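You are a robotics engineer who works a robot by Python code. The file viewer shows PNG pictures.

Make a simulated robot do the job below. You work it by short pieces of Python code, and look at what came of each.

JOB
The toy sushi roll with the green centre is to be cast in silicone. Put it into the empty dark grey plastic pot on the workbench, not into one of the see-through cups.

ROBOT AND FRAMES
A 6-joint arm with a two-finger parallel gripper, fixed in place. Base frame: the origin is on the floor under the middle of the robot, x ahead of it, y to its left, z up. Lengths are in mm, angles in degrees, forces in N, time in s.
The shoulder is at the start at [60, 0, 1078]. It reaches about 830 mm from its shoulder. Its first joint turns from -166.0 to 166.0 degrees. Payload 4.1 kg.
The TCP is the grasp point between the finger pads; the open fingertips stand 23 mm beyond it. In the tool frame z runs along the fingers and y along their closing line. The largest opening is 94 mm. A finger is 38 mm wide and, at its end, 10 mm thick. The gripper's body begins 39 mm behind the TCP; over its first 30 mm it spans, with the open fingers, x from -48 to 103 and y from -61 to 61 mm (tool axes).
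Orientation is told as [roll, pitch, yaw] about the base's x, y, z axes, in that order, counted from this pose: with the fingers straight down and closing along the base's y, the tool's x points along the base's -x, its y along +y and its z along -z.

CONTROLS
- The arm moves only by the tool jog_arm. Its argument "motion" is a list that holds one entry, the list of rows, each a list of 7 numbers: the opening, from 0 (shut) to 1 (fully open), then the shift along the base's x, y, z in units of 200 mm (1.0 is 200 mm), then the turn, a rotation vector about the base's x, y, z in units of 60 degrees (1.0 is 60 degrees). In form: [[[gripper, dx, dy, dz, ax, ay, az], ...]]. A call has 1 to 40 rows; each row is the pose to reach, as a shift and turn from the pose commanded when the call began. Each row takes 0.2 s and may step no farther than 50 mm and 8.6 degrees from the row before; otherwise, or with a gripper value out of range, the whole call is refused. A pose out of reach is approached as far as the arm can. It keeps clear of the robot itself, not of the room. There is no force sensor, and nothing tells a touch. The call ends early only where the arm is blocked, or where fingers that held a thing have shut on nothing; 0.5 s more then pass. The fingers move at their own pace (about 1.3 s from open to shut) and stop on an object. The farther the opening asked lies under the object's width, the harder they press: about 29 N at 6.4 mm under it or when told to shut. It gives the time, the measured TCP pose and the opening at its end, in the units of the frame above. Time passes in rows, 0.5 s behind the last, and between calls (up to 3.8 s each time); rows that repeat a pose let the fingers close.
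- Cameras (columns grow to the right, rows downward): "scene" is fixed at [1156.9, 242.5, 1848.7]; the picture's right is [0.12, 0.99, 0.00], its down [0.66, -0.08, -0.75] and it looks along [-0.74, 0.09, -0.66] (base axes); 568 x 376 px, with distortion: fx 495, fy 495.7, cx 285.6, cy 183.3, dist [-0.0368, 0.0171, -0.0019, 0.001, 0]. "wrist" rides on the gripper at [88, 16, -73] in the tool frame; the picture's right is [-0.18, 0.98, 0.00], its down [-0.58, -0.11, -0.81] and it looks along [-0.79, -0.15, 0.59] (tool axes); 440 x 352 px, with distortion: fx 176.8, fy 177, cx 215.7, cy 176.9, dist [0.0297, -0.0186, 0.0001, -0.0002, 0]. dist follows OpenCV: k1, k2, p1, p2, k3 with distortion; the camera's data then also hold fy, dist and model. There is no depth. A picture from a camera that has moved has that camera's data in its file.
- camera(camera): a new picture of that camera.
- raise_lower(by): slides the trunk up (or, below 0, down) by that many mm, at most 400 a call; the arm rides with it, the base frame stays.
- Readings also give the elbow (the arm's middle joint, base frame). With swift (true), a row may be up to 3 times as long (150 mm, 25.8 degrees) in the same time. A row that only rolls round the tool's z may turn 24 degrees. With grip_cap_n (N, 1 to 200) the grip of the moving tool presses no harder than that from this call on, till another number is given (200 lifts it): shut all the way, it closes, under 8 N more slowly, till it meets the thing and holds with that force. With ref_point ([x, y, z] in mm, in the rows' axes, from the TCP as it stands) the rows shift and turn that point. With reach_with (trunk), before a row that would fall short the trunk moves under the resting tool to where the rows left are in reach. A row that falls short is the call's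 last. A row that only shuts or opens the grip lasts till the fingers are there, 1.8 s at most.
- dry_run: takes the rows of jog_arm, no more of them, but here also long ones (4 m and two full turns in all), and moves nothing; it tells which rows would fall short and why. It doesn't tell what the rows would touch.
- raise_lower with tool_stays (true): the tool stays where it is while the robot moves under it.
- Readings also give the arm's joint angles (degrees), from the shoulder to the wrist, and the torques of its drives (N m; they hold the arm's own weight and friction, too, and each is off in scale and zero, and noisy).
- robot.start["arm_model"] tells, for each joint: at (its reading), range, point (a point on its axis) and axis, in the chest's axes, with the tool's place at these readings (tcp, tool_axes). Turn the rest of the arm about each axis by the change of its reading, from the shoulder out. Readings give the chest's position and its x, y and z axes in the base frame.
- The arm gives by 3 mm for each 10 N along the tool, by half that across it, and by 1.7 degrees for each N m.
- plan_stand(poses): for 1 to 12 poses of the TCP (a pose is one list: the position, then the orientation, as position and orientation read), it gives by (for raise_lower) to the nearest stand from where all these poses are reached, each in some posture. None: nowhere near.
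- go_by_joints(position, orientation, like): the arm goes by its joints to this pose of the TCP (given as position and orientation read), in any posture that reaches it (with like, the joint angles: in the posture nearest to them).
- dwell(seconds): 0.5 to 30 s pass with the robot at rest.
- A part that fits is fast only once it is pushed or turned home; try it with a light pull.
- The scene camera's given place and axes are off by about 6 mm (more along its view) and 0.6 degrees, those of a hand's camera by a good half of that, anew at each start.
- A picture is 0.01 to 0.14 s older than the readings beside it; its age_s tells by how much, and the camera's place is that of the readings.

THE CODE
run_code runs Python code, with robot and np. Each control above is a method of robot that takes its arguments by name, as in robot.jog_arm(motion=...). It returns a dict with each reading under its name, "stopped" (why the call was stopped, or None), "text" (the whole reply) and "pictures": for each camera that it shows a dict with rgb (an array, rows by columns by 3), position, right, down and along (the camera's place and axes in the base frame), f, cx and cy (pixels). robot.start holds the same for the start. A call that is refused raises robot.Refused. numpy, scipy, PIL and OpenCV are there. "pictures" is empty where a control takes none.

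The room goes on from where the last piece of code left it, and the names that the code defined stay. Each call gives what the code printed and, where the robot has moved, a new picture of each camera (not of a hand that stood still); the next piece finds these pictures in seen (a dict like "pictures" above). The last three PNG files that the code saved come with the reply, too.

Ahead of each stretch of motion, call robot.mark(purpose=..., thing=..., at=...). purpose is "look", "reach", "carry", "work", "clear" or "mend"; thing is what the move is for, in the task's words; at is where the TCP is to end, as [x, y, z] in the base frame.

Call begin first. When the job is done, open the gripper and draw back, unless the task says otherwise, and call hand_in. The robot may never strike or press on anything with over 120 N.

Request:
begin()

```text
The code runs in /workdir/runs/start0.
time_s: 0.0
position: [286.9, 172.3, 1255.0]
orientation: [0.0, 0.0, 0.0]
gripper_width: 94.1
joint angles: [-37.2, -15.8, 0.0, 104.6, 0.0, 91.3, 37.2]
joint torques: [-0.09, -6.71, -0.05, -7.54, -0.07, 0.12, -0.01]
elbow: [19.5, -29.8, 1385.3]
trunk travel left (down, up): [-508.0, 82.0]
chest position: [-1.9, -1.2, 1077.4]
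chest axes: [[1.0, 0.0, 0.0], [0.0, 1.0, -0.0001], [0.0, 0.0001, 1.0]]
at 0 s; pictures: scene, wrist
```

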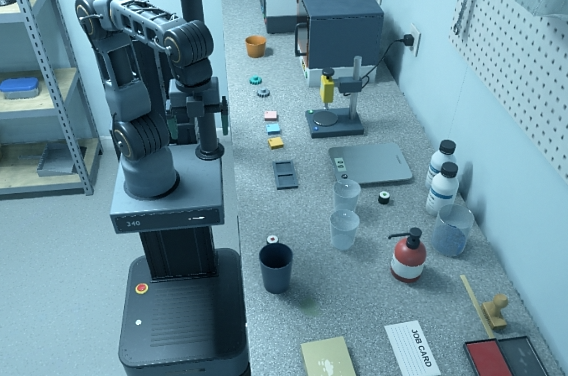

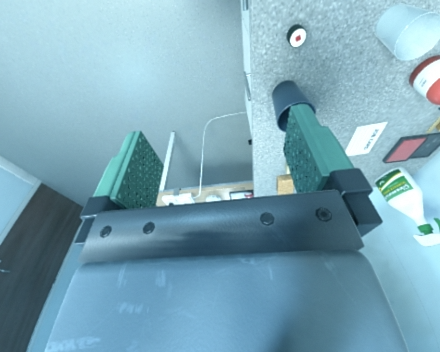

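```python
import cv2
from PIL import Image
P=robot.start['pictures']
for k in P: print(k,{a:b for a,b in P[k].items() if a!='rgb'})
print(robot.start['arm_model'])
def up(rgb,box,s,name):
    x0,y0,x1,y1=box
    im=cv2.resize(np.ascontiguousarray(rgb[y0:y1,x0:x1]),None,fx=s,fy=s,interpolation=cv2.INTER_CUBIC)
    Image.fromarray(im).save(name)
up(P['scene']['rgb'],(0,0,568,376),3,'a.png')
up(P['scene']['rgb'],(240,160,440,310),7,'b.png')
up(P['wrist']['rgb'],(220,0,440,200),5,'c.png')
```

```text
scene {'position': array([1156.9,  242.5, 1848.7]), 'right': array([0.1219, 0.9925, 0.    ]), 'down': array([ 0.658 , -0.0808, -0.7486]), 'along': array([-0.7431,  0.0912, -0.663 ]), 'f': 495.0, 'cx': 285.6, 'cy': 183.3, 'fy': 495.7, 'dist': array([-0.0368,  0.0171, -0.0019,  0.001 ,  0.    ]), 'model': 'radial', 'age_s': 0.069}
wrist {'position': array([ 199.9,  189.7, 1328.2]), 'right': array([ 1.840e-01,  9.829e-01, -7.000e-04]), 'down': array([ 0.582 , -0.1084,  0.8059]), 'along': array([ 0.7921, -0.1487, -0.592 ]), 'f': 176.8, 'cx': 215.7, 'cy': 176.9, 'fy': 177.0, 'dist': array([ 0.0297, -0.0186,  0.0001, -0.0002,  0.    ]), 'model': 'radial', 'age_s': 0.016}
{'at': [-37.16, -15.84, 0.0, 104.57, 0.0, 91.27, 37.16], 'range': [[-164.0, 164.0], [-84.0, 118.0], [0.0, 0.0], [2.0, 147.0], [-164.0, 164.0], [-115.0, 115.0], [-172.0, 172.0]], 'point': [[60.0, -0.1, -160.8], [60.0, -0.1, 0.1], [39.7, -15.5, 90.2], [19.9, -30.5, 310.3], [105.1, 34.1, 348.9], [287.6, 172.4, 354.0], [287.6, 172.4, 284.0]], 'axis': [[0.0, 0.0001, -1.0], [-0.6041, 0.7969, 0.0001], [0.0, 0.0, 0.0], [-0.6041, 0.7969, 0.0001], [0.7967, 0.6039, 0.0223], [-0.6041, 0.7969, 0.0], [0.0001, 0.0, -1.0]], 'slides': [False, False, False, False, False, False, False], 'tcp': [287.6, 172.4, 177.0], 'tool_axes': [[-1.0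, 0.0, -0.0001], [0.0, 1.0, 0.0], [0.0001, 0.0, -1.0]]}
at 0 s; pictures: a.png, b.png, c.png
```

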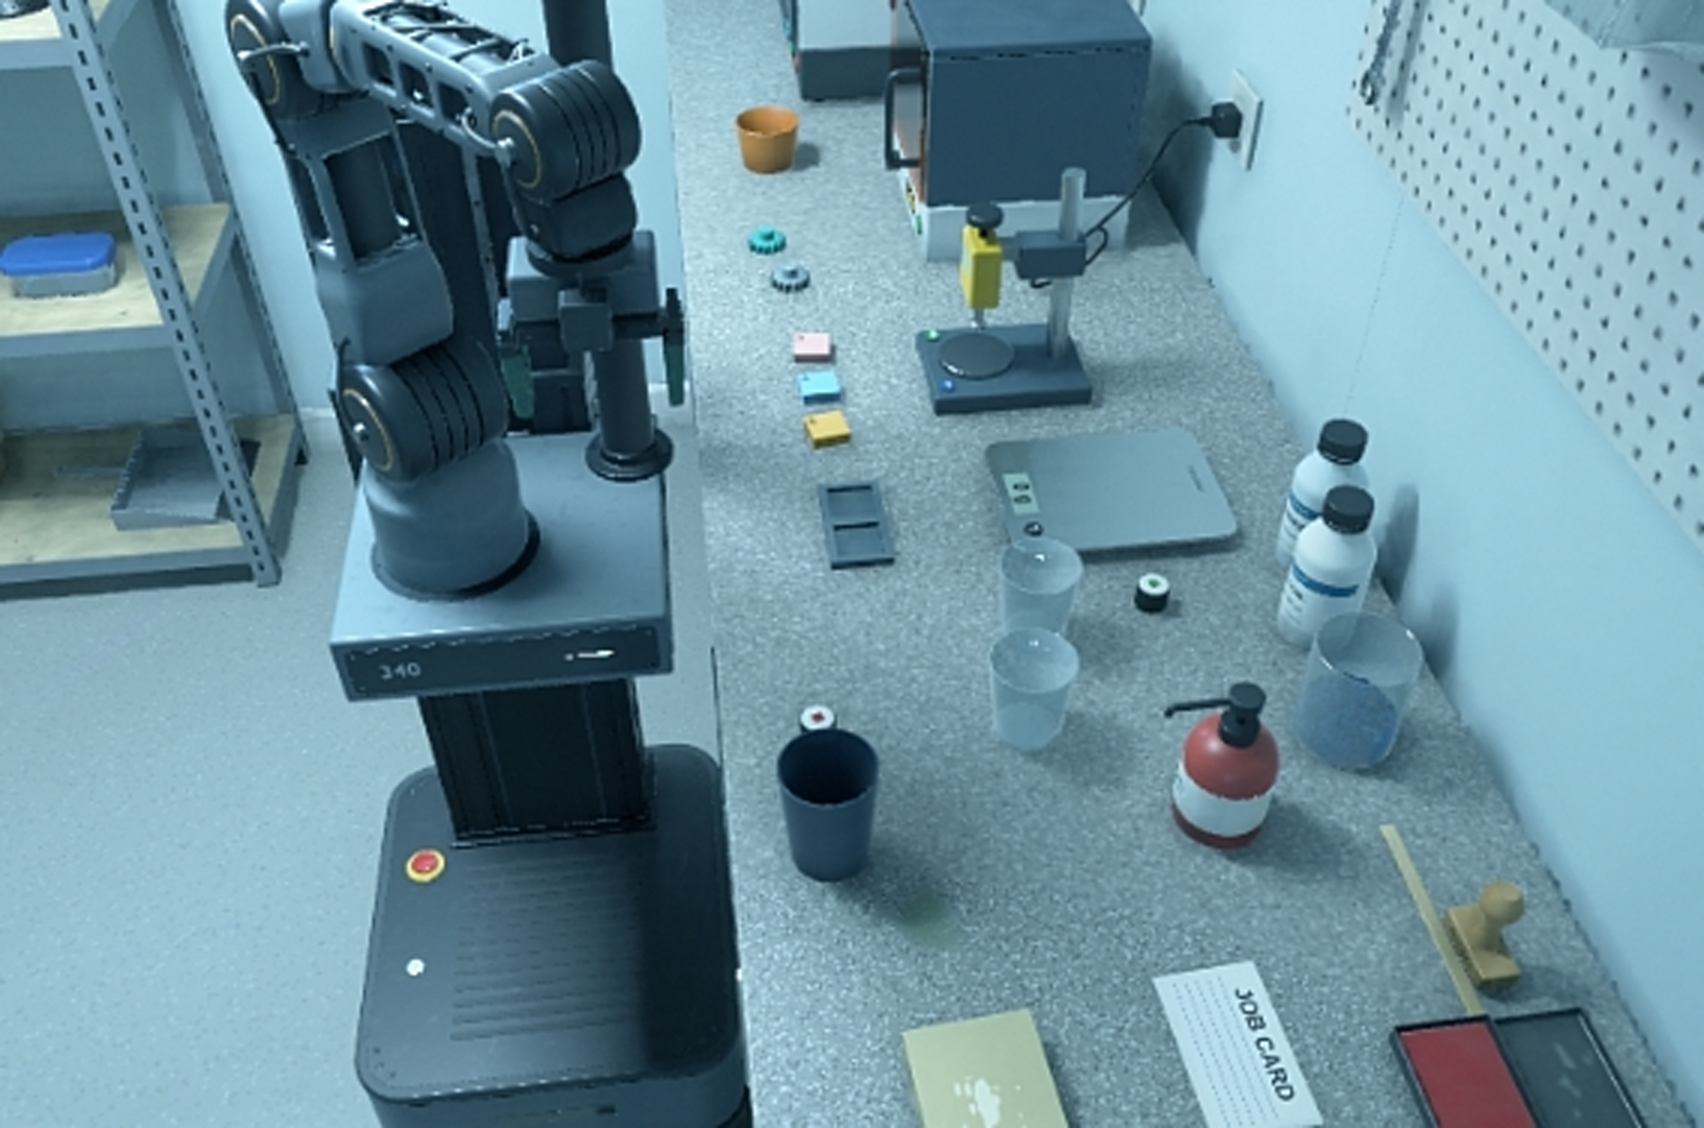

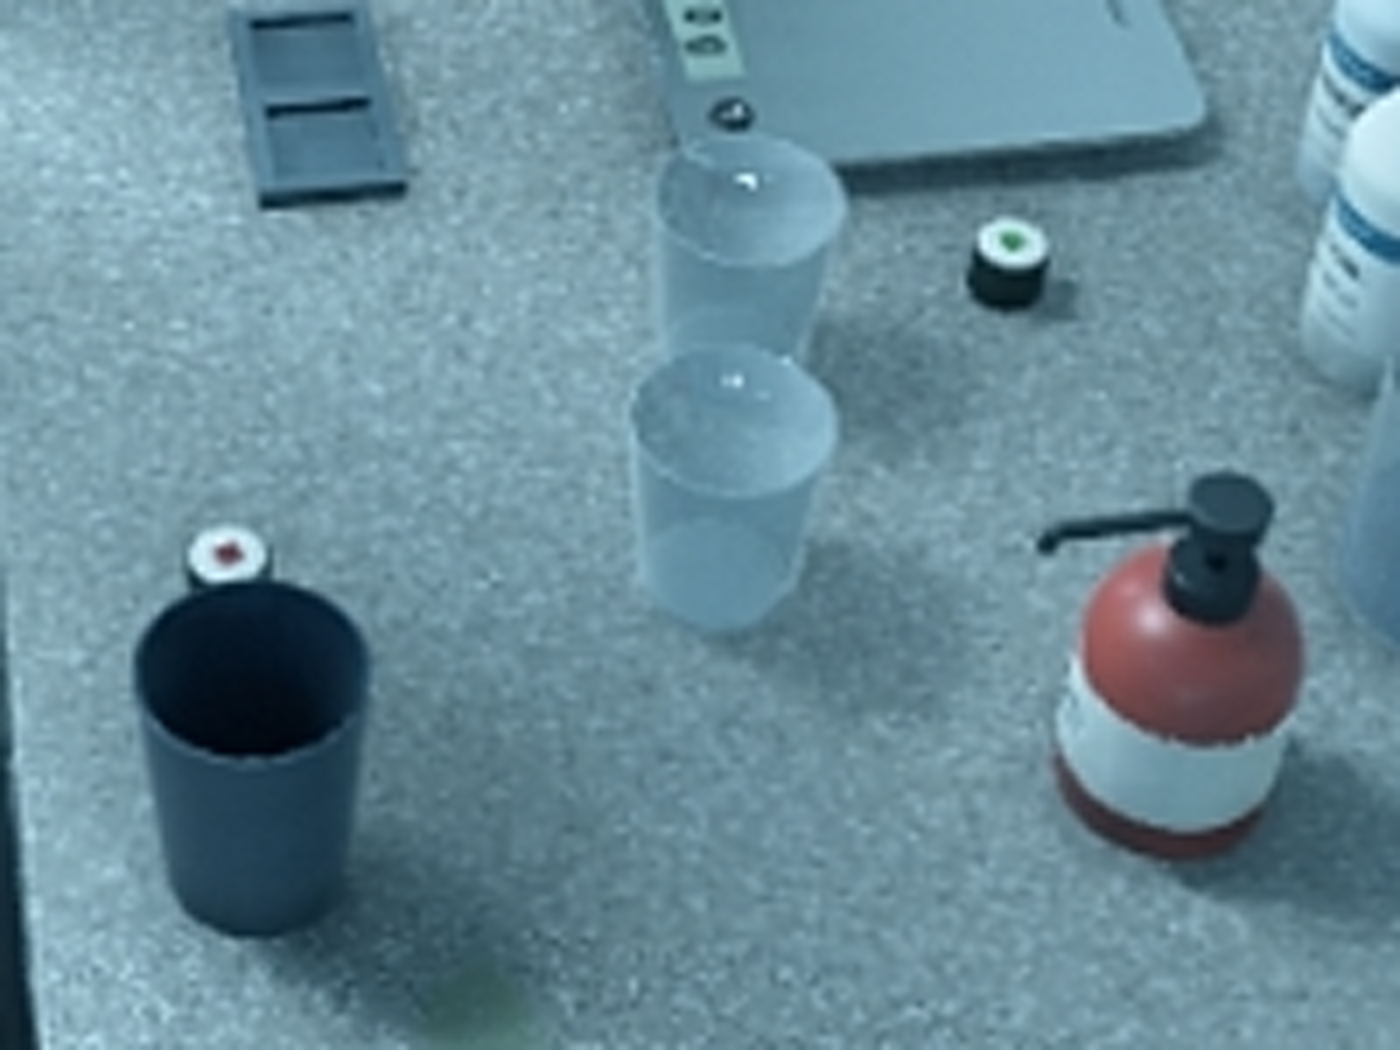

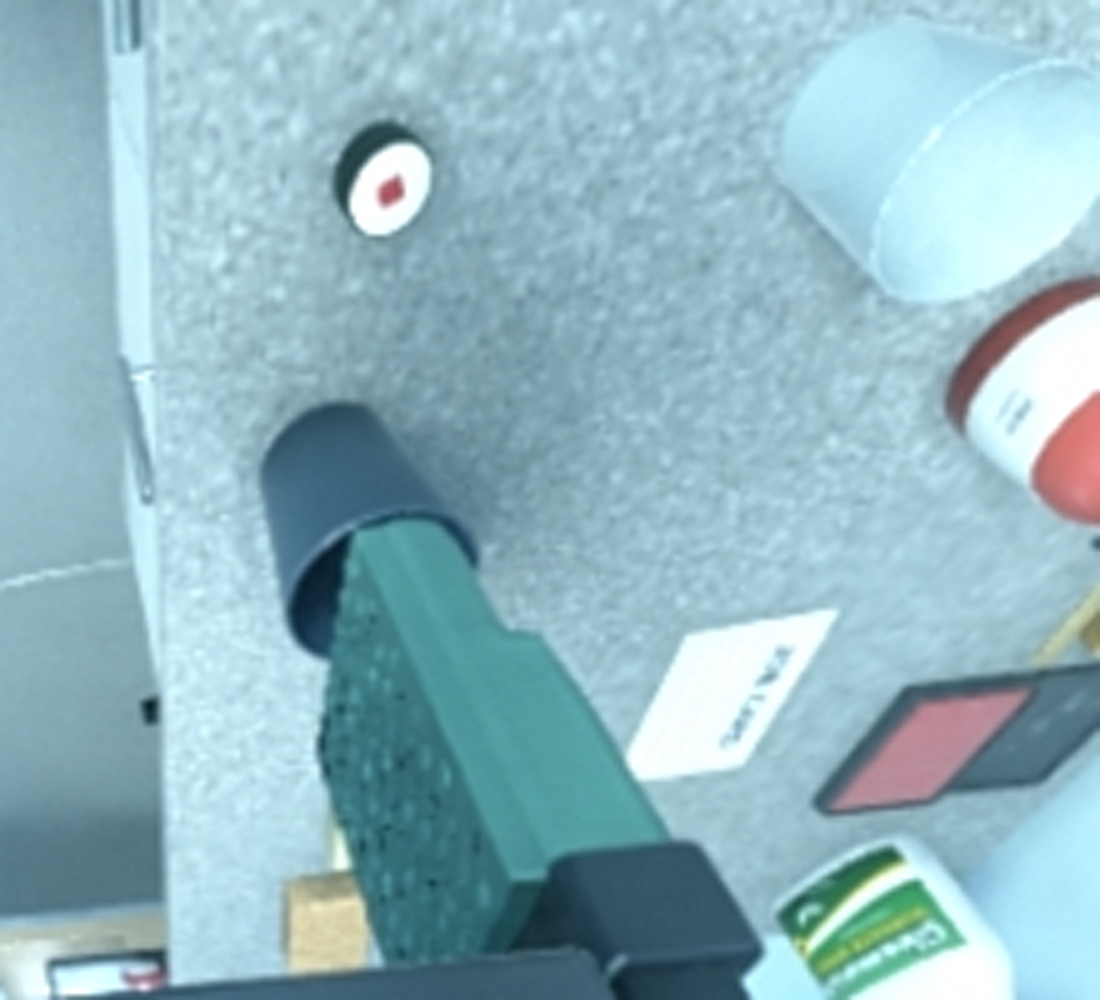

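```python
def K(c): return np.array([[c['f'],0,c['cx']],[0,c['fy'],c['cy']],[0,0,1.]])
def Rc(c): return np.array([c['right'],c['down'],c['along']],float)
def ray(c,uv):
    p=cv2.undistortPoints(np.array([[uv]],float),K(c),np.array(c['dist'],float))[0,0]
    d=Rc(c).T@np.array([p[0],p[1],1]); return np.array(c['position'],float),d/np.linalg.norm(d)
def proj(c,X):
    X=np.atleast_2d(X).astype(float)
    Y=(X-c['position'])@Rc(c).T
    return cv2.projectPoints(Y,np.zeros(3),np.zeros(3),K(c),np.array(c['dist'],float))[0][:,0]
def atz(c,uv,z):
    o,d=ray(c,uv); return o+d*(z-o[2])/d[2]
def tri(*obs):
    A=np.zeros((3,3));b=np.zeros(3);rs=[ray(c,uv) for c,uv in obs]
    for o,d in rs:
        M=np.eye(3)-np.outer(d,d);A+=M;b+=M@o
    X=np.linalg.solve(A,b)
    return X.round(1),[round(float(np.linalg.norm(np.cross(X-o,d))),1) for o,d in rs]
def px(u,v,box,s): return ((u+.5)/s-.5+box[0],(v+.5)/s-.5+box[1])
S=P['scene'];W=P['wrist']
a=lambda u,v:px(u,v,(0,0),3); b=lambda u,v:px(u,v,(240,160),7); c_=lambda u,v:px(u,v,(220,0),5)
print('red',tri((S,b(229,552)),(W,c_(391,190))))
print('card',tri((S,a(1154,978)),(W,c_(688,634))))
print('card',tri((S,a(1252,962)),(W,c_(836,609))))
print('pad',tri((S,a(1392,1026)),(W,c_(905,686))))
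```

```text
red (array([335.4, 311.7, 938.6]), [1.6, 1.6])
card (array([593.5, 526.2, 911. ]), [0.7, 0.7])
card (array([590. , 600.3, 911. ]), [1.2, 1.2])
pad (array([657.4, 675.9, 914.1]), [5.5, 5.5])
at 0 s; pictures: none, as the robot has not moved
```

```python
from scipy.optimize import least_squares
ZT=912
print('green top',atz(S,b(1012,241),938), 'L',atz(S,b(974,243),938),'R',atz(S,b(1050,243),938),'bottom front',atz(S,b(1005,309),ZT))
print('red',atz(S,b(186,555),938),atz(S,b(272,555),938))
def circ(x,y,z,r,n=200):
    t=np.linspace(0,2*np.pi,n);return np.c_[x+r*np.cos(t),y+r*np.sin(t),np.full(n,z)]
def fitc(obs,z=None,x0=None):
    def res(p):
        zz=p[3] if z is None else z
        return [np.linalg.norm(atz(c,uv,zz)[:2]-p[:2])-p[2] for c,uv in obs]
    r=least_squares(res,x0);return r.x.round(1),np.round(r.fun,1)
rimS=[b(136,668),b(370,665),b(255,581),b(250,764),b(175,606),b(335,605),b(170,735),b(335,735)]
rimW=[c_(289,612),c_(320,545),c_(400,512),c_(479,555),c_(320,656),c_(450,520)]
print('pot rim',fitc([(S,u) for u in rimS]+[(W,u) for u in rimW],None,[450,300,40,1010]))
print('pot base',fitc([(S,b(*u)) for u in [(168,885),(200,922),(250,936),(300,925),(340,885)]]+[(W,c_(*u)) for u in [(263,465),(290,425),(335,403),(365,408)]],None,[450,300,30,912]))
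for z in (990,1000,1010):
    print(z,'cup1 rim',fitc([(S,b(*u)) for u in [(657,200),(846,203),(750,137),(750,266)]],z,[250,500,38])[0],'cup2',fitc([(S,b(*u)) for u in [(631,415),(838,420),(735,344),(735,496)]],z,[350,500,38])[0])
print('cup2 base',fitc([(S,b(*u)) for u in [(645,585),(795,585),(720,631),(720,517)]],ZT,[350,500,30]))
print('cup2 rim',fitc([(S,b(*u)) for u in [(631,415),(838,420),(735,344),(735,496)]]+[(W,c_(*u)) for u in [(872,245),(935,133),(1050,61),(925,301)]],None,[350,500,38,1000]))
print('scale',atz(S,a(1240,540),ZT),atz(S,a(1080,558),ZT))
print('bottle',atz(S,a(1315,640),ZT),atz(S,a(1280,610),ZT),atz(S,a(1280,545),ZT),atz(S,a(1350,500),1070),atz(S,a(1343,432),1070))
print('soap',atz(S,a(1215,815),ZT),atz(S,a(1246,696),1070),atz(S,a(1168,712),1060))
```

```text
green top [212.27095348 627.59128337 938.        ] L [211.56266709 612.66263319 938.        ] R [215.20004137 641.9119257  938.        ] bottom front [222.97175763 625.37454318 912.        ]
red [335.13569061 295.0032296  938.        ] [338.80628616 325.07121187 938.        ]
pot rim (array([ 451.4,  308.7,   36.5, 1011.2]), array([ 1.7, -1.3,  0.1,  1.4,  0.8, -0.7,  1.2, -0.7, -2.5, -0.1, -1. ,
        2.6, -1.4, -0.2]))
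pot base (array([452.2, 307.5,  30.1, 914.4]), array([ 1.3,  1.1,  0.4, -0.5, -1.1, -2.3, -0.8,  1. ,  0.9]))
990 cup1 rim [232.7 515.8  35.3] cup2 [342.2 486.   36.2]
1000 cup1 rim [243.5 512.6  34.9] cup2 [351.7 483.2  35.8]
1010 cup1 rim [254.3 509.4  34.5] cup2 [361.2 480.4  35.4]
cup2 base (array([343.8, 486.2,  27.5]), array([ 0. ,  0. , -0.1, -0. ]))
cup2 rim (array([345.3, 485.3,  35.6, 993.3]), array([ 0.1, -0.2,  0.9,  1. ,  0.4, -0.6, -0.5, -1. ]))
scale [136.40440178 737.67130233 912.        ] [142.81164323 578.8639147  912.        ]
bottle [276.2028809  762.01400909 912.        ] [234.93141424 743.70040786 912.        ] [148.1900159  773.54432262 912.        ] [ 271.21506567  760.24050573 1070.        ] [ 181.09676062  788.39073986 1070.        ]
soap [455.63122394 614.39323655 912.        ] [ 473.01365851  605.58994064 1070.        ] [ 472.29406482  549.89045902 1060.        ]
at 0 s; pictures: none, as the robot has not moved
```

```python
up(W['rgb'],(270,85,390,225),8,'a.png')
up(W['rgb'],(65,115,185,255),8,'b.png')
up(S['rgb'],(155,65,245,155),12,'c.png')
```

```text
at 0 s; pictures: a.png, b.png, c.png
```

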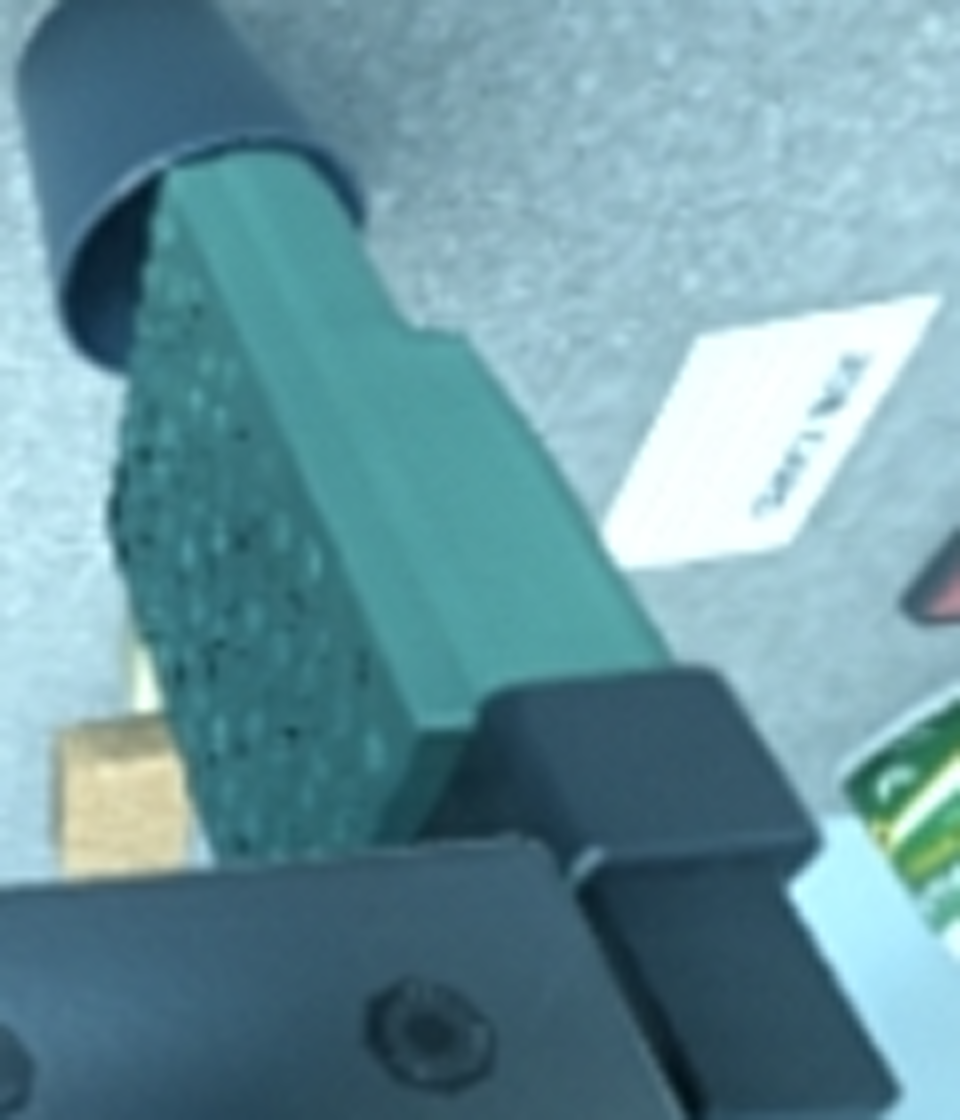

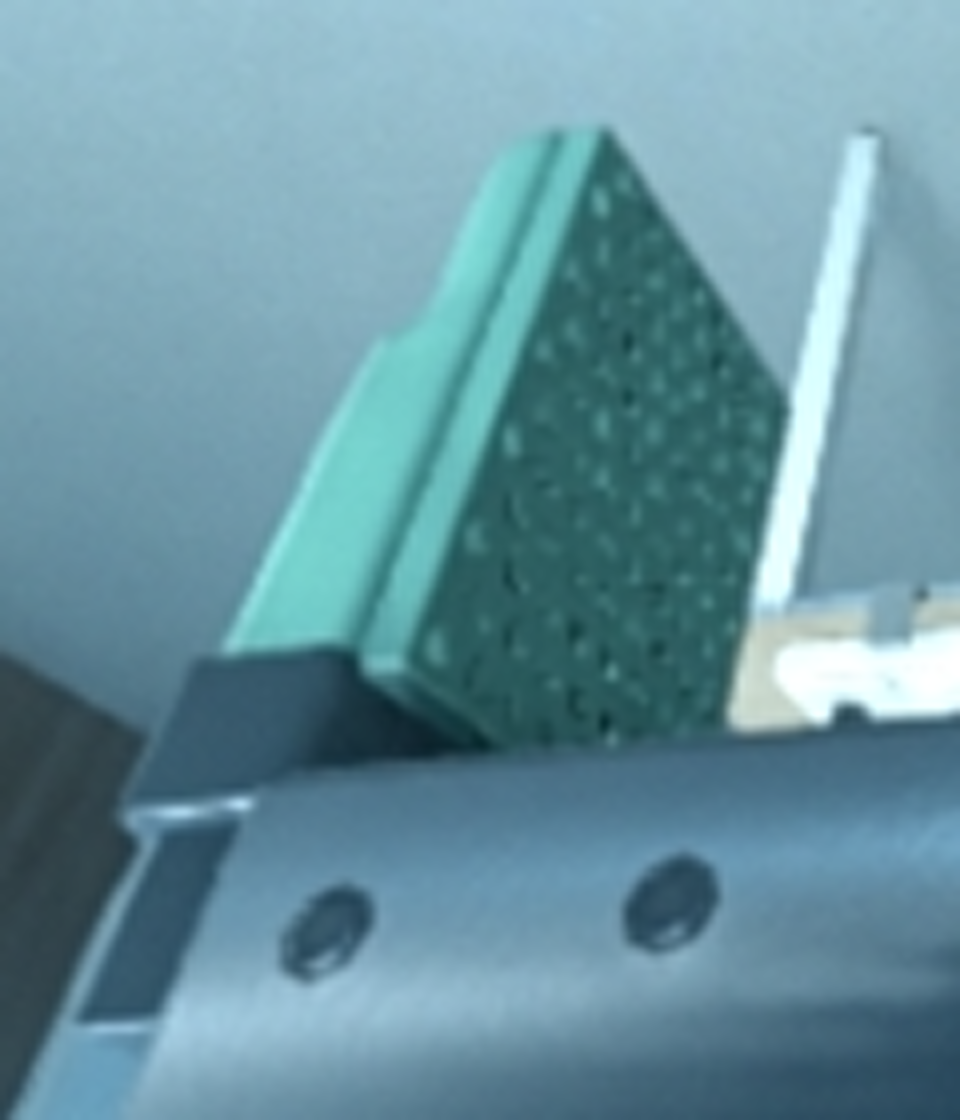

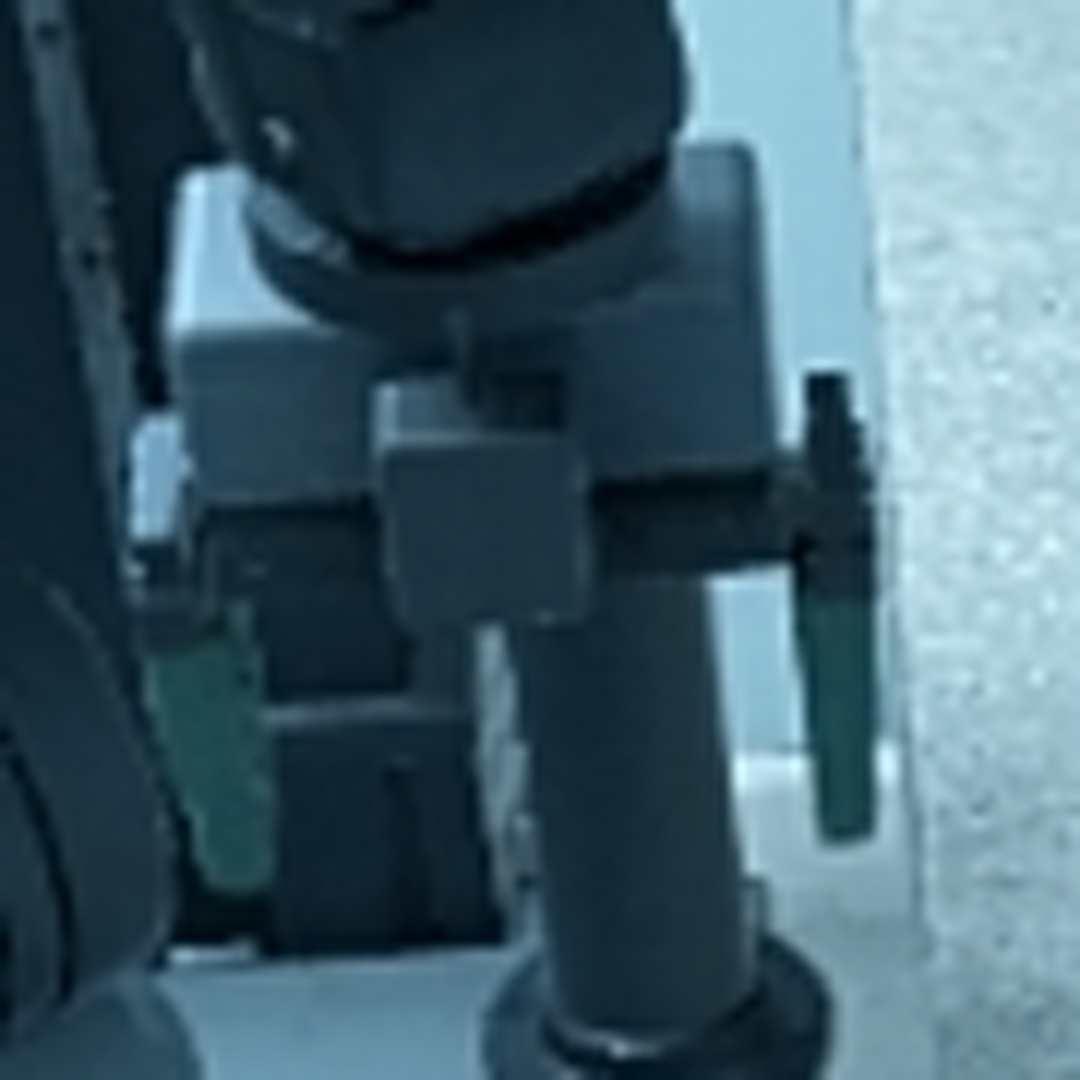

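```python
from scipy.spatial.transform import Rotation as Rot
R0=np.diag([-1.,1,-1])
def Rtool(o): return Rot.from_euler('xyz',o,degrees=True).as_matrix()@R0
tcp=np.array(robot.start['position']);Rt=Rtool(robot.start['orientation'])
def tool_pt(c,uv,ax,val,tcp=tcp,Rt=Rt):
    o,d=ray(c,uv);o=Rt.T@(o-tcp);d=Rt.T@d
    return (o+d*(val-o[ax])/d[ax]).round(1)
A=lambda u,v:px(u,v,(270,85),8);B=lambda u,v:px(u,v,(65,115),8)
for u in [(168,175),(108,520),(418,728),(215,860)]: print('R in',u,tool_pt(W,A(*u),1,47))
for u in [(603,127),(790,405),(408,668),(728,730)]: print('L in',u,tool_pt(W,B(*u),1,-47))
for u in [(168,175),(295,155),(405,328),(465,338),(668,660),(418,728),(718,672),(820,840),(900,1095)]: print('R side',u,tool_pt(W,A(*u),0,19))
for u in [(603,127),(515,145),(425,322),(380,345),(225,650),(408,668),(195,660),(120,812)]: print('L side',u,tool_pt(W,B(*u),0,19))
```

```text
R in (168, 175) [25.4 47.  14.5]
R in (108, 520) [-7.9 47.  14.8]
R in (418, 728) [ 26.3  47.  -32.7]
R in (215, 860) [ -7.9  47.  -19.5]
L in (603, 127) [ 19.8 -47.   22.6]
L in (790, 405) [-17.3 -47.   23. ]
L in (408, 668) [ 18.6 -47.  -28.4]
L in (728, 730) [-19.3 -47.  -13.8]
R side (168, 175) [19.  50.1 23.6]
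R side (295, 155) [19.  58.9 23.5]
R side (405, 328) [19.  59.9  3.3]
R side (465, 338) [19.  62.9  1.6]
R side (668, 660) [ 19.   63.6 -25.2]
R side (418, 728) [ 19.   50.6 -27.8]
R side (718, 672) [ 19.   65.5 -26.3]
R side (820, 840) [ 19.   65.5 -36.6]
R side (900, 1095) [ 19.   62.8 -49.1]
L side (603, 127) [ 19.  -47.8  23.8]
L side (515, 145) [ 19.  -55.8  23.2]
L side (425, 322) [ 19.  -56.9   2.8]
L side (380, 345) [ 19.  -60.    0.9]
L side (225, 650) [ 19.  -60.9 -25.8]
L side (408, 668) [ 19.  -46.7 -28.7]
L side (195, 660) [ 19.  -62.8 -26.4]
L side (120, 812) [ 19.  -62.9 -37. ]
at 0 s; pictures: none, as the robot has not moved
```

```python
def row(g,d,rv=(0,0,0)): return [float(g)]+[float(x)/200 for x in d]+[float(x)/60 for x in rv]
for tgt in ([212,627,1060],[212,627,1020],[212,627,951],[212,635,951]):
    r=robot.dry_run(motion=[[row(.6,np.array(tgt)-tcp)]]);print(tgt,r['text'])
print(robot.plan_stand(poses=[[212,627,1060,0,0,0],[212,627,951,0,0,0],[452,308,1010,0,0,0]])['text'])
```

```text
[212, 627, 1060] would fall short: row 1 (row 1: the arm is stretched; short by 16.0 mm and 0.0 degrees; the last pose is in reach with the trunk moved by 50.0 mm; with reach_with the robot looks for a place from which the rows are in reach)
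[212, 627, 1020] would fall short: row 1 (row 1: the arm is stretched; short by 4.0 mm and 0.0 degrees; the last pose is in reach with the trunk moved by 50.0 mm; with reach_with the robot looks for a place from which the rows are in reach)
[212, 627, 951] every row is in reach
[212, 635, 951] every row is in reach
by: None
at 0 s; pictures: scene, wrist
```

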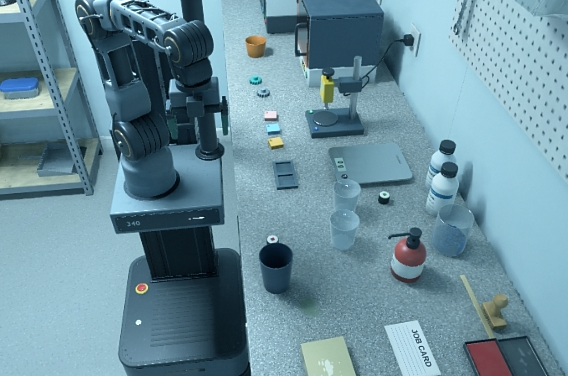

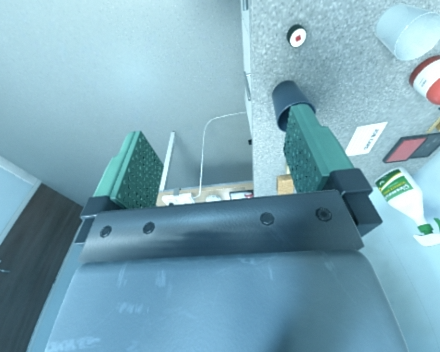

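```python
from scipy.interpolate import CubicSpline
cmd=dict(p=tcp.copy(),R=Rot.from_euler('xyz',[0,0,0],degrees=True),g=1.0)
def bez(pts,n=400):
    pts=[np.array(p,float) for p in pts];t=np.linspace(0,1,n)[:,None]
    L=[np.tile(p,(n,1)) for p in pts]
    while len(L)>1: L=[(1-t)*L[i]+t*L[i+1] for i in range(len(L)-1)]
    return L[0]
def plan(ctrl,ori,g,n):
    C=bez([cmd['p']]+list(ctrl));s=np.r_[0,np.cumsum(np.linalg.norm(np.diff(C,axis=0),axis=1))]
    rv=(Rot.from_euler('xyz',ori,degrees=True)*cmd['R'].inv()).as_rotvec(degrees=True)
    rows=[];pts=[]
    for i in range(1,n+1):
        t=i/n;u=t*t*(3-2*t)
        p=np.array([np.interp(u*s[-1],s,C[:,k]) for k in range(3)])
        rows.append(row(cmd['g']+(g-cmd['g'])*u,p-cmd['p'],rv*u));pts.append(p)
    return rows,np.array(pts),dict(p=np.array(ctrl[-1],float),R=Rot.from_euler('xyz',ori,degrees=True),g=g)
def go(pl,**kw):
    global last
    last=robot.jog_arm(motion=[pl[0]],**kw);cmd.update(pl[2]);print(last['text']);return last
pl=plan([[230,540,1170],[211,622,1025]],[3,0,0],0.6,19)
print(pl[1].round(0), np.linalg.norm(np.diff(pl[1],axis=0),axis=1).max())
d=robot.dry_run(motion=[pl[0]]);print(d['text'])
if 'every row' in d['text']:
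    robot.mark(purpose='reach',thing='toy sushi roll with the green centre',at=[211,622,1025])
    r1=go(pl)
```

```text
[[ 286.  176. 1254.]
 [ 284.  188. 1251.]
 [ 282.  206. 1247.]
 [ 278.  230. 1241.]
 [ 274.  258. 1233.]
 [ 268.  290. 1224.]
 [ 263.  325. 1213.]
 [ 257.  362. 1200.]
 [ 251.  400. 1186.]
 [ 245.  437. 1170.]
 [ 239.  474. 1152.]
 [ 233.  508. 1133.]
 [ 227.  538. 1113.]
 [ 223.  565. 1092.]
 [ 218.  586. 1072.]
 [ 215.  603. 1054.]
 [ 213.  614. 1039.]
 [ 211.  620. 1029.]
 [ 211.  622. 1025.]] 41.23945146485935
every row is in reach
time_s: 4.1
position: [210.5, 622.5, 1024.3]
orientation: [2.9, 0.0, 0.0]
gripper_width: 57.9
joint angles: [-76.2, 62.4, 0.0, 31.8, 0.7, 83.0, 76.1]
joint torques: [-0.11, -28.72, -0.12, -7.35, -0.01, -0.09, -0.03]
elbow: [132.6, 285.0, 1189.9]
joints allow a turn about the tool's z of: [90.0, -240.0]
trunk travel left (down, up): [-508.0, 82.0]
chest position: [-1.9, -1.0, 1077.4]
chest axes: [[1.0, 0.0, 0.0], [0.0, 1.0, -0.0003], [0.0, 0.0003, 1.0]]
at 4 s; pictures: scene, wrist
```

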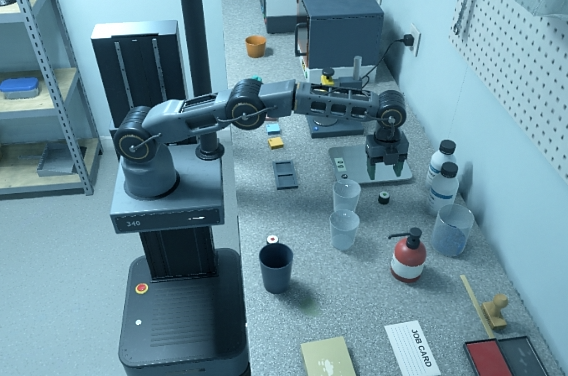

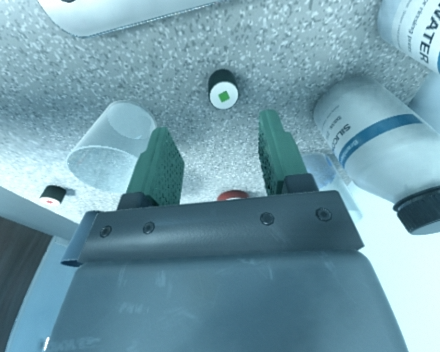

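```python
S1=seen['scene'];W1=seen['wrist']
up(W1['rgb'],(195,55,255,120),16,'a.png')
up(W1['rgb'],(20,50,320,280),5,'b.png')
up(S1['rgb'],(355,145,420,215),16,'c.png')
print({a:b for a,b in W1.items() if a!='rgb'})
```

```text
{'position': array([ 125.3,  634.5, 1098. ]), 'right': array([0.1857, 0.9815, 0.0474]), 'down': array([ 0.5797, -0.1484,  0.8013]), 'along': array([ 0.7934, -0.1213, -0.5965]), 'f': 176.8, 'cx': 215.7, 'cy': 176.9, 'fy': 177.0, 'dist': array([ 0.0297, -0.0186,  0.0001, -0.0002,  0.    ]), 'model': 'radial', 'age_s': 0.022}
at 4 s; pictures: a.png, b.png, c.png
```

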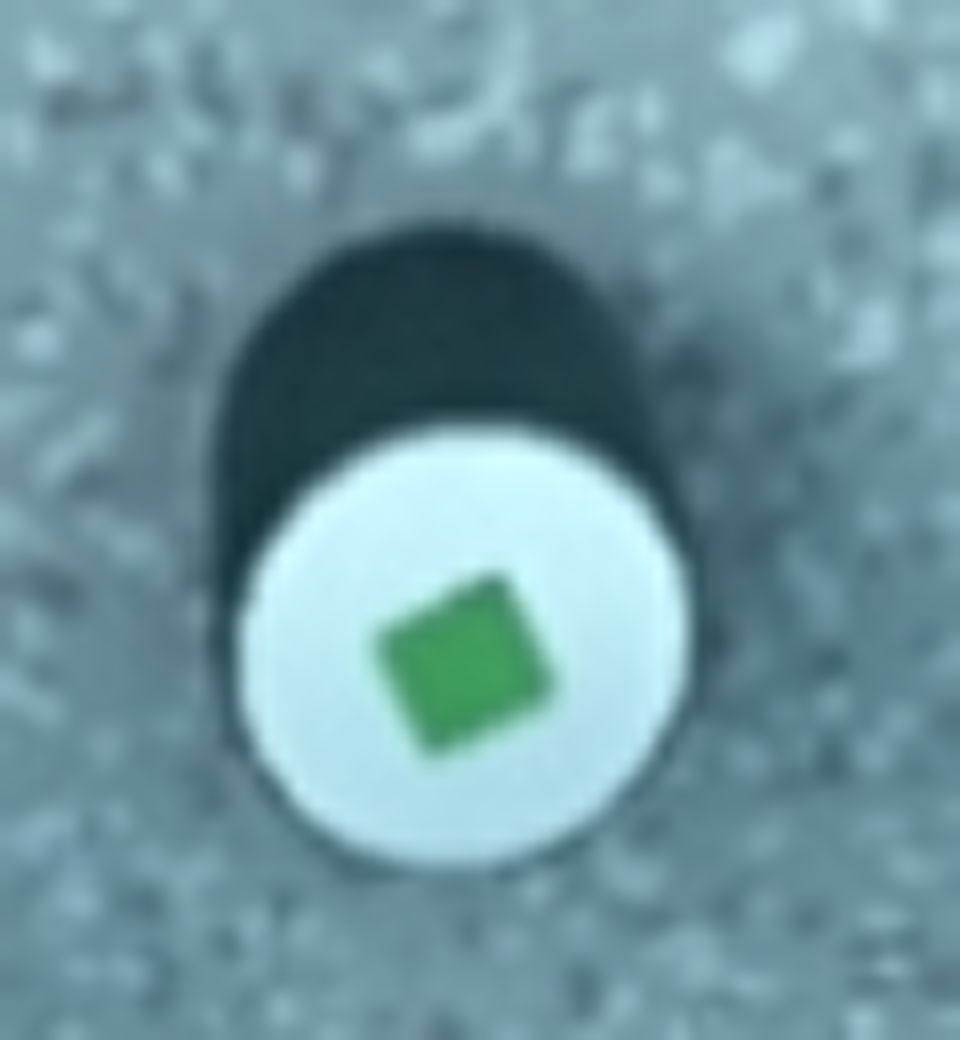

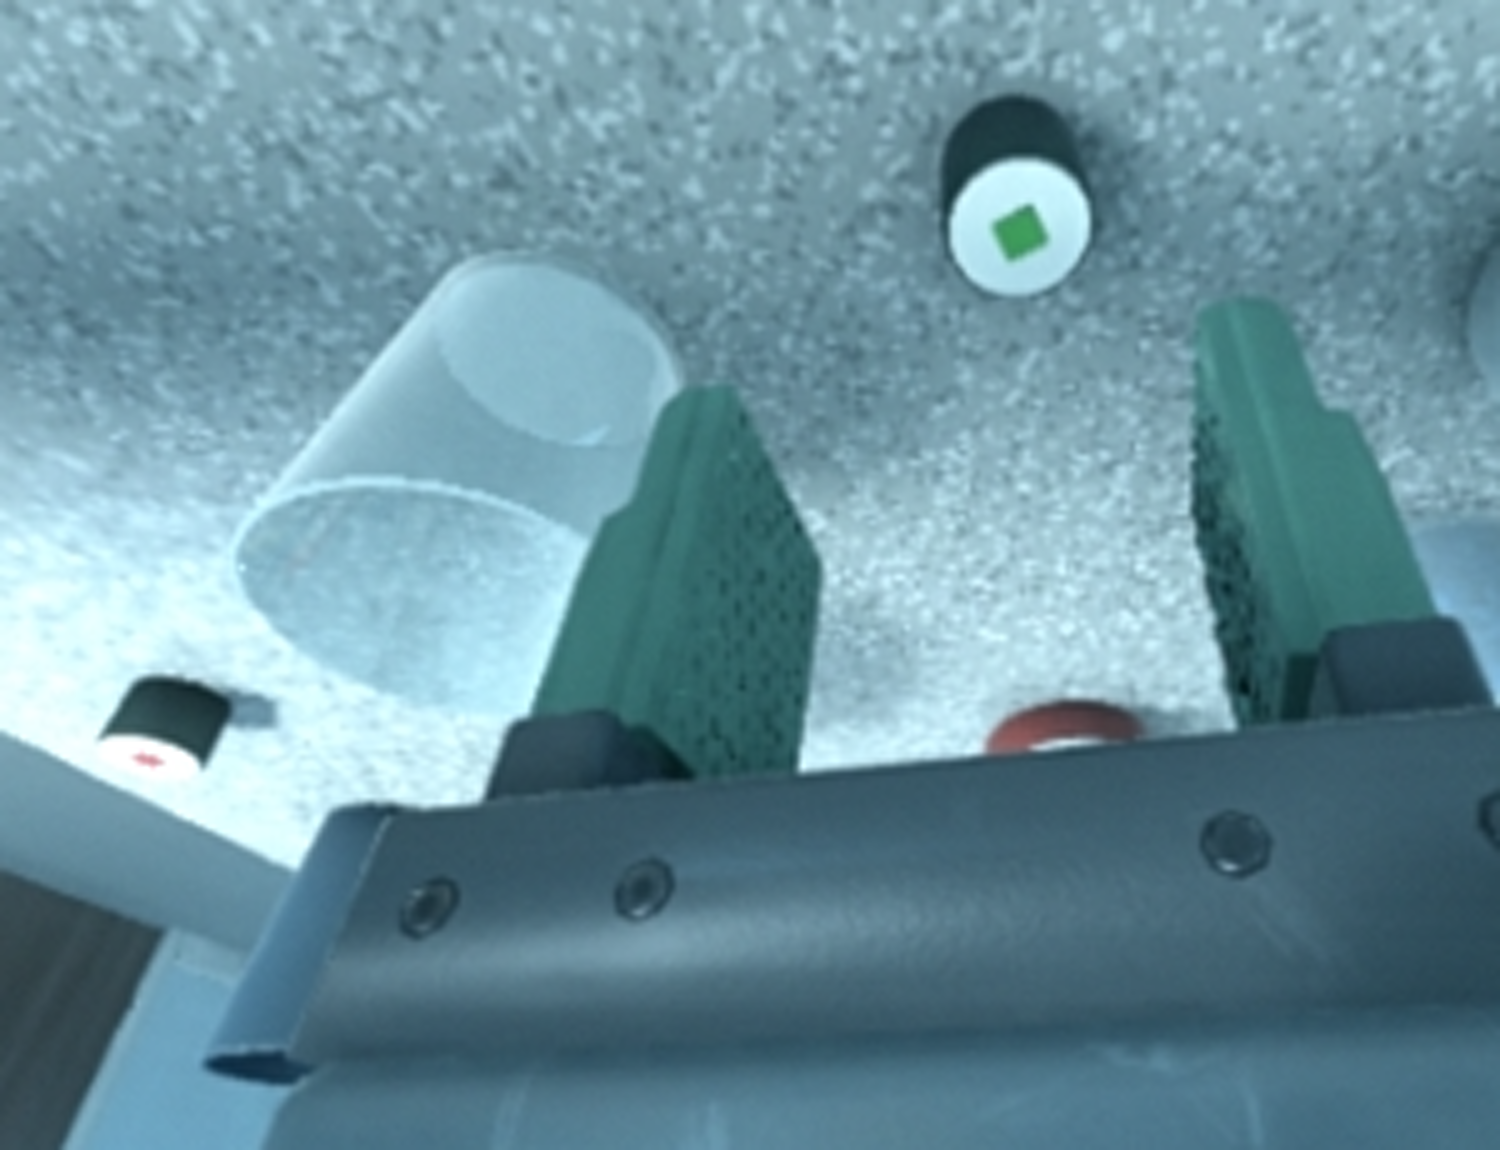

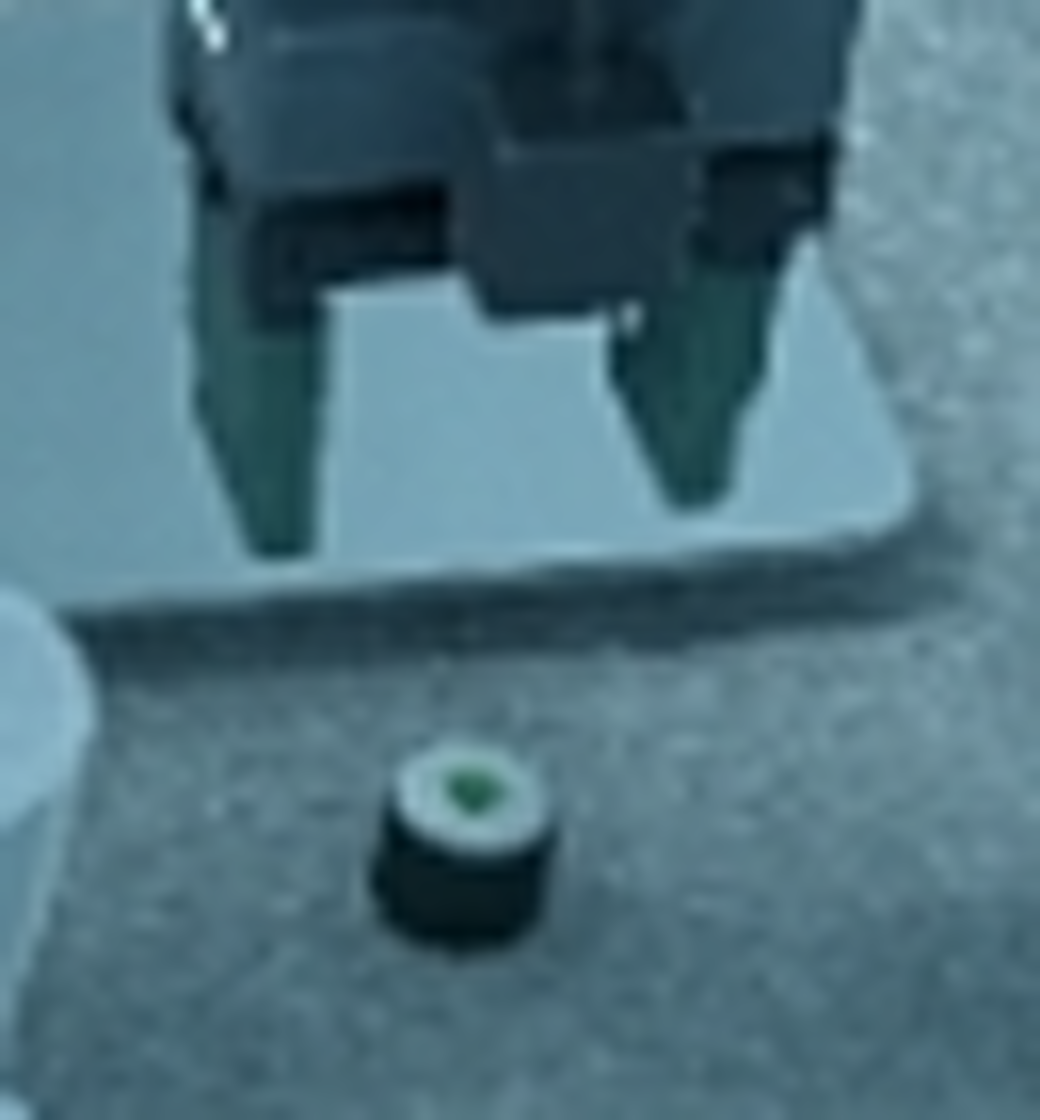

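```python
A1=lambda u,v:px(u,v,(195,55),16);B1=lambda u,v:px(u,v,(20,50),5);C1=lambda u,v:px(u,v,(355,145),16);C0=lambda u,v:px(u,v,(155,65),12)
print('raw green',tri((S1,C1(474,792)),(W1,A1(465,665))))
print('raw red',tri((W,c_(391,190)),(W1,B1(148,760))))
st=[dict(p=tcp,R=Rt,w=94.1),dict(p=np.array(r1['position']),R=Rtool(r1['orientation']),w=57.9)]
Ws=[W,W1]
def corrS(x):
    c=dict(S);M=Rot.from_rotvec(x[3:6],degrees=True).as_matrix()
    c['position']=S['position']+x[:3]
    for k in('right','down','along'):c[k]=M@S[k]
    return c
def corrW(x,i):
    w=Ws[i];c=dict(w);R=st[i]['R'];M=Rot.from_rotvec(R@x[9:12],degrees=True).as_matrix()
    c['position']=w['position']+R@x[6:9]
    for k in('right','down','along'):c[k]=M@w[k]
    return c
feat={'green':[('S',C1(474,792)),(1,A1(465,665))],'red':[('S',b(229,552)),(0,c_(391,190)),(1,B1(148,760))],
'c1':[('S',a(1154,978)),(0,c_(688,634))],'c2':[('S',a(1252,962)),(0,c_(836,609))]}
# (cam,state,(x,side,extra,z),uv)
fing=[(0,0,(19,1,0,23),A(168,175)),(0,0,(-19,1,0,23),A(108,520)),(0,0,(19,-1,0,23),B(603,127)),(0,0,(-19,-1,0,23),B(790,405)),
(1,1,(19,-1,0,23),B1(730,385)),(1,1,(-19,-1,0,23),B1(823,565)),(1,1,(19,1,0,23),B1(1198,308)),(1,1,(-19,1,0,23),B1(1192,515)),
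('S',1,(-19,-1,5,23),C1(283,560)),('S',1,(-19,1,5,23),C1(697,510)),('S',0,(-19,1,5,23),C0(848,843)),('S',0,(-19,-1,5,23),C0(243,893))]
def ba():
    names=list(feat)
    X0=[tri(*[((S if c=='S' else Ws[c]),uv) for c,uv in feat[n]])[0] for n in names]
    def res(x):
        cams={'S':corrS(x)};cams.update({i:corrW(x,i) for i in range(len(Ws))})
        r=list(x[:3]/5)+list(x[3:6]/.4)+list(x[6:9]/2.5)+list(x[9:12]/.25)+[x[12]/1.0]
        for j,n in enumerate(names):
            for c,uv in feat[n]: r+=list((proj(cams[c],x[13+3*j:16+3*j])[0]-uv)/.4)
        for c,i,(fx,sd,e,fz),uv in fing:
            X=st[i]['p']+st[i]['R']@np.array([fx,sd*(st[i]['w']/2+e+x[12]),fz])
            r+=list((proj(cams[c],X)[0]-uv)/.7)
        return np.array(r)
    r=least_squares(res,np.r_[np.zeros(13),np.ravel(X0)])
    print(r.x[:13].round(2));print(r.fun.round(1))
    for j,n in enumerate(names):print(n,r.x[13+3*j:16+3*j].round(1))
    return r.x
xb=ba();Sc=corrS(xb);W1c=corrW(xb,1);W0c=corrW(xb,0)
zt=xb[15]
print('top',fitc([(W1c,A1(*u)) for u in [(238,660),(692,620),(480,424),(450,868),(310,490),(630,480),(300,800),(630,780)]],zt-0.5,[212,627,14]))
for z in (908,911,914):print(z,'base',fitc([(W1c,A1(*u)) for u in [(215,440),(250,335),(330,258),(445,222),(545,248),(615,325)]],z,[212,627,14]))
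print('pot rim',fitc([(Sc,u) for u in rimS]+[(W0c,u) for u in rimW]+[(W1c,B1(204,1062))],None,[450,300,40,1010]))
```

```text
raw green (array([213.7, 630.1, 938.9]), [2.8, 2.8])
raw red (array([336.8, 314.4, 936.9]), [1.0, 1.0])
[ 1.01  0.14 -3.38 -0.11 -0.06 -0.41 -0.14 -0.69  1.27 -0.15 -0.33  0.02
  1.03]
[ 0.2  0.  -0.7 -0.3 -0.1 -1.  -0.1 -0.3  0.5 -0.6 -1.3  0.1  1.  -0.
  0.   0.   0.  -0.3 -1.1 -0.2  0.3  0.4 -0.4 -0.   0.   0.1  0.  -0.1
  0.1  0.1  0.  -2.8  1.1 -2.5  3.1 -1.4  1.5 -0.4  2.3  0.7 -3.1  1.5
 -0.5  2.3 -3.3  2.7  0.1  0.1  0.5  0.7  0.2  0.5  0.6 -0.5  0.4]
green [218.2 632.5 933.9]
red [338.7 314.3 936. ]
c1 [599.2 528.4 909.7]
c2 [595.9 602.7 909.6]
top (array([218. , 632.6,  13.6]), array([ 0. ,  0. , -0.1,  0.3,  0.1,  0.1, -0.2, -0.2]))
908 base (array([218.6, 632.2,  14.1]), array([ 0.1, -0. , -0.2,  0.1,  0.2, -0.1]))
911 base (array([217.2, 632.2,  13.9]), array([ 0.1, -0. , -0.2,  0.1,  0.2, -0.1]))
914 base (array([215.7, 632.2,  13.6]), array([ 0.1, -0. , -0.2,  0.1,  0.2, -0.1]))
pot rim (array([ 455.7,  310.8,   36.8, 1009.8]), array([-0.1, -0.4, -0.8,  1.2, -0.9, -0.5, -0. ,  0.1, -1.4,  1.4, -0.3,
        1.4, -1.3, -0.5,  2.1]))
at 4 s; pictures: none, as the robot has not moved
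```

```python
robot.mark(purpose='reach',thing='toy sushi roll with the green centre',at=[217.5,630.7,947])
pl=plan([[217.5,630.7,990],[217.5,630.7,947]],[3,0,0],0.48,7)
r2=go(pl)
```

```text
time_s: 6.1
position: [219.0, 631.4, 946.7]
orientation: [2.8, 0.0, 0.0]
gripper_width: 43.9
joint angles: [-75.8, 69.2, 0.0, 32.3, 0.7, 75.9, 75.6]
joint torques: [-0.19, -28.68, 0.12, -7.77, -0.01, 0.04, -0.01]
elbow: [134.3, 296.2, 1155.2]
joints allow a turn about the tool's z of: [90.0, -240.0]
trunk travel left (down, up): [-508.0, 82.0]
chest position: [-1.9, -1.0, 1077.4]
chest axes: [[1.0, 0.0, 0.0], [0.0, 1.0, -0.0003], [0.0, 0.0003, 1.0]]
at 6 s; pictures: scene, wrist
```

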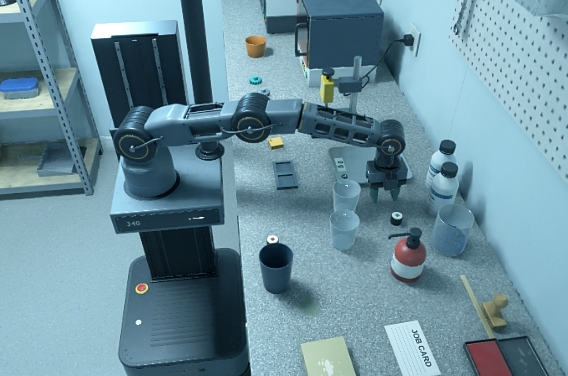

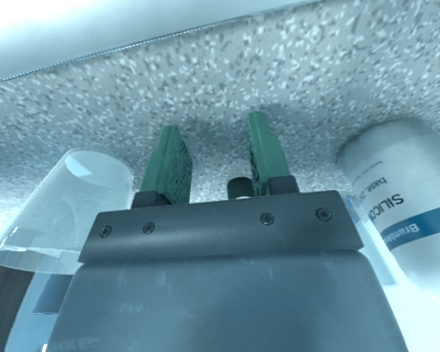

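```python
S2a=seen['scene'];W2a=seen['wrist']
S2=robot.camera(camera='scene')['pictures']['scene'];W2=robot.camera(camera='wrist')['pictures']['wrist']
up(S2['rgb'],(360,170,425,240),16,'a.png')
up(W2['rgb'],(210,160,270,210),16,'b.png')
Image.fromarray(np.hstack([cv2.resize(np.ascontiguousarray(s['rgb'][130:300,320:490]),None,fx=5,fy=5,interpolation=cv2.INTER_CUBIC) for s in (S1,S2)])).save('c.png')
```

```text
at 6 s; pictures: a.png, b.png, c.png
```

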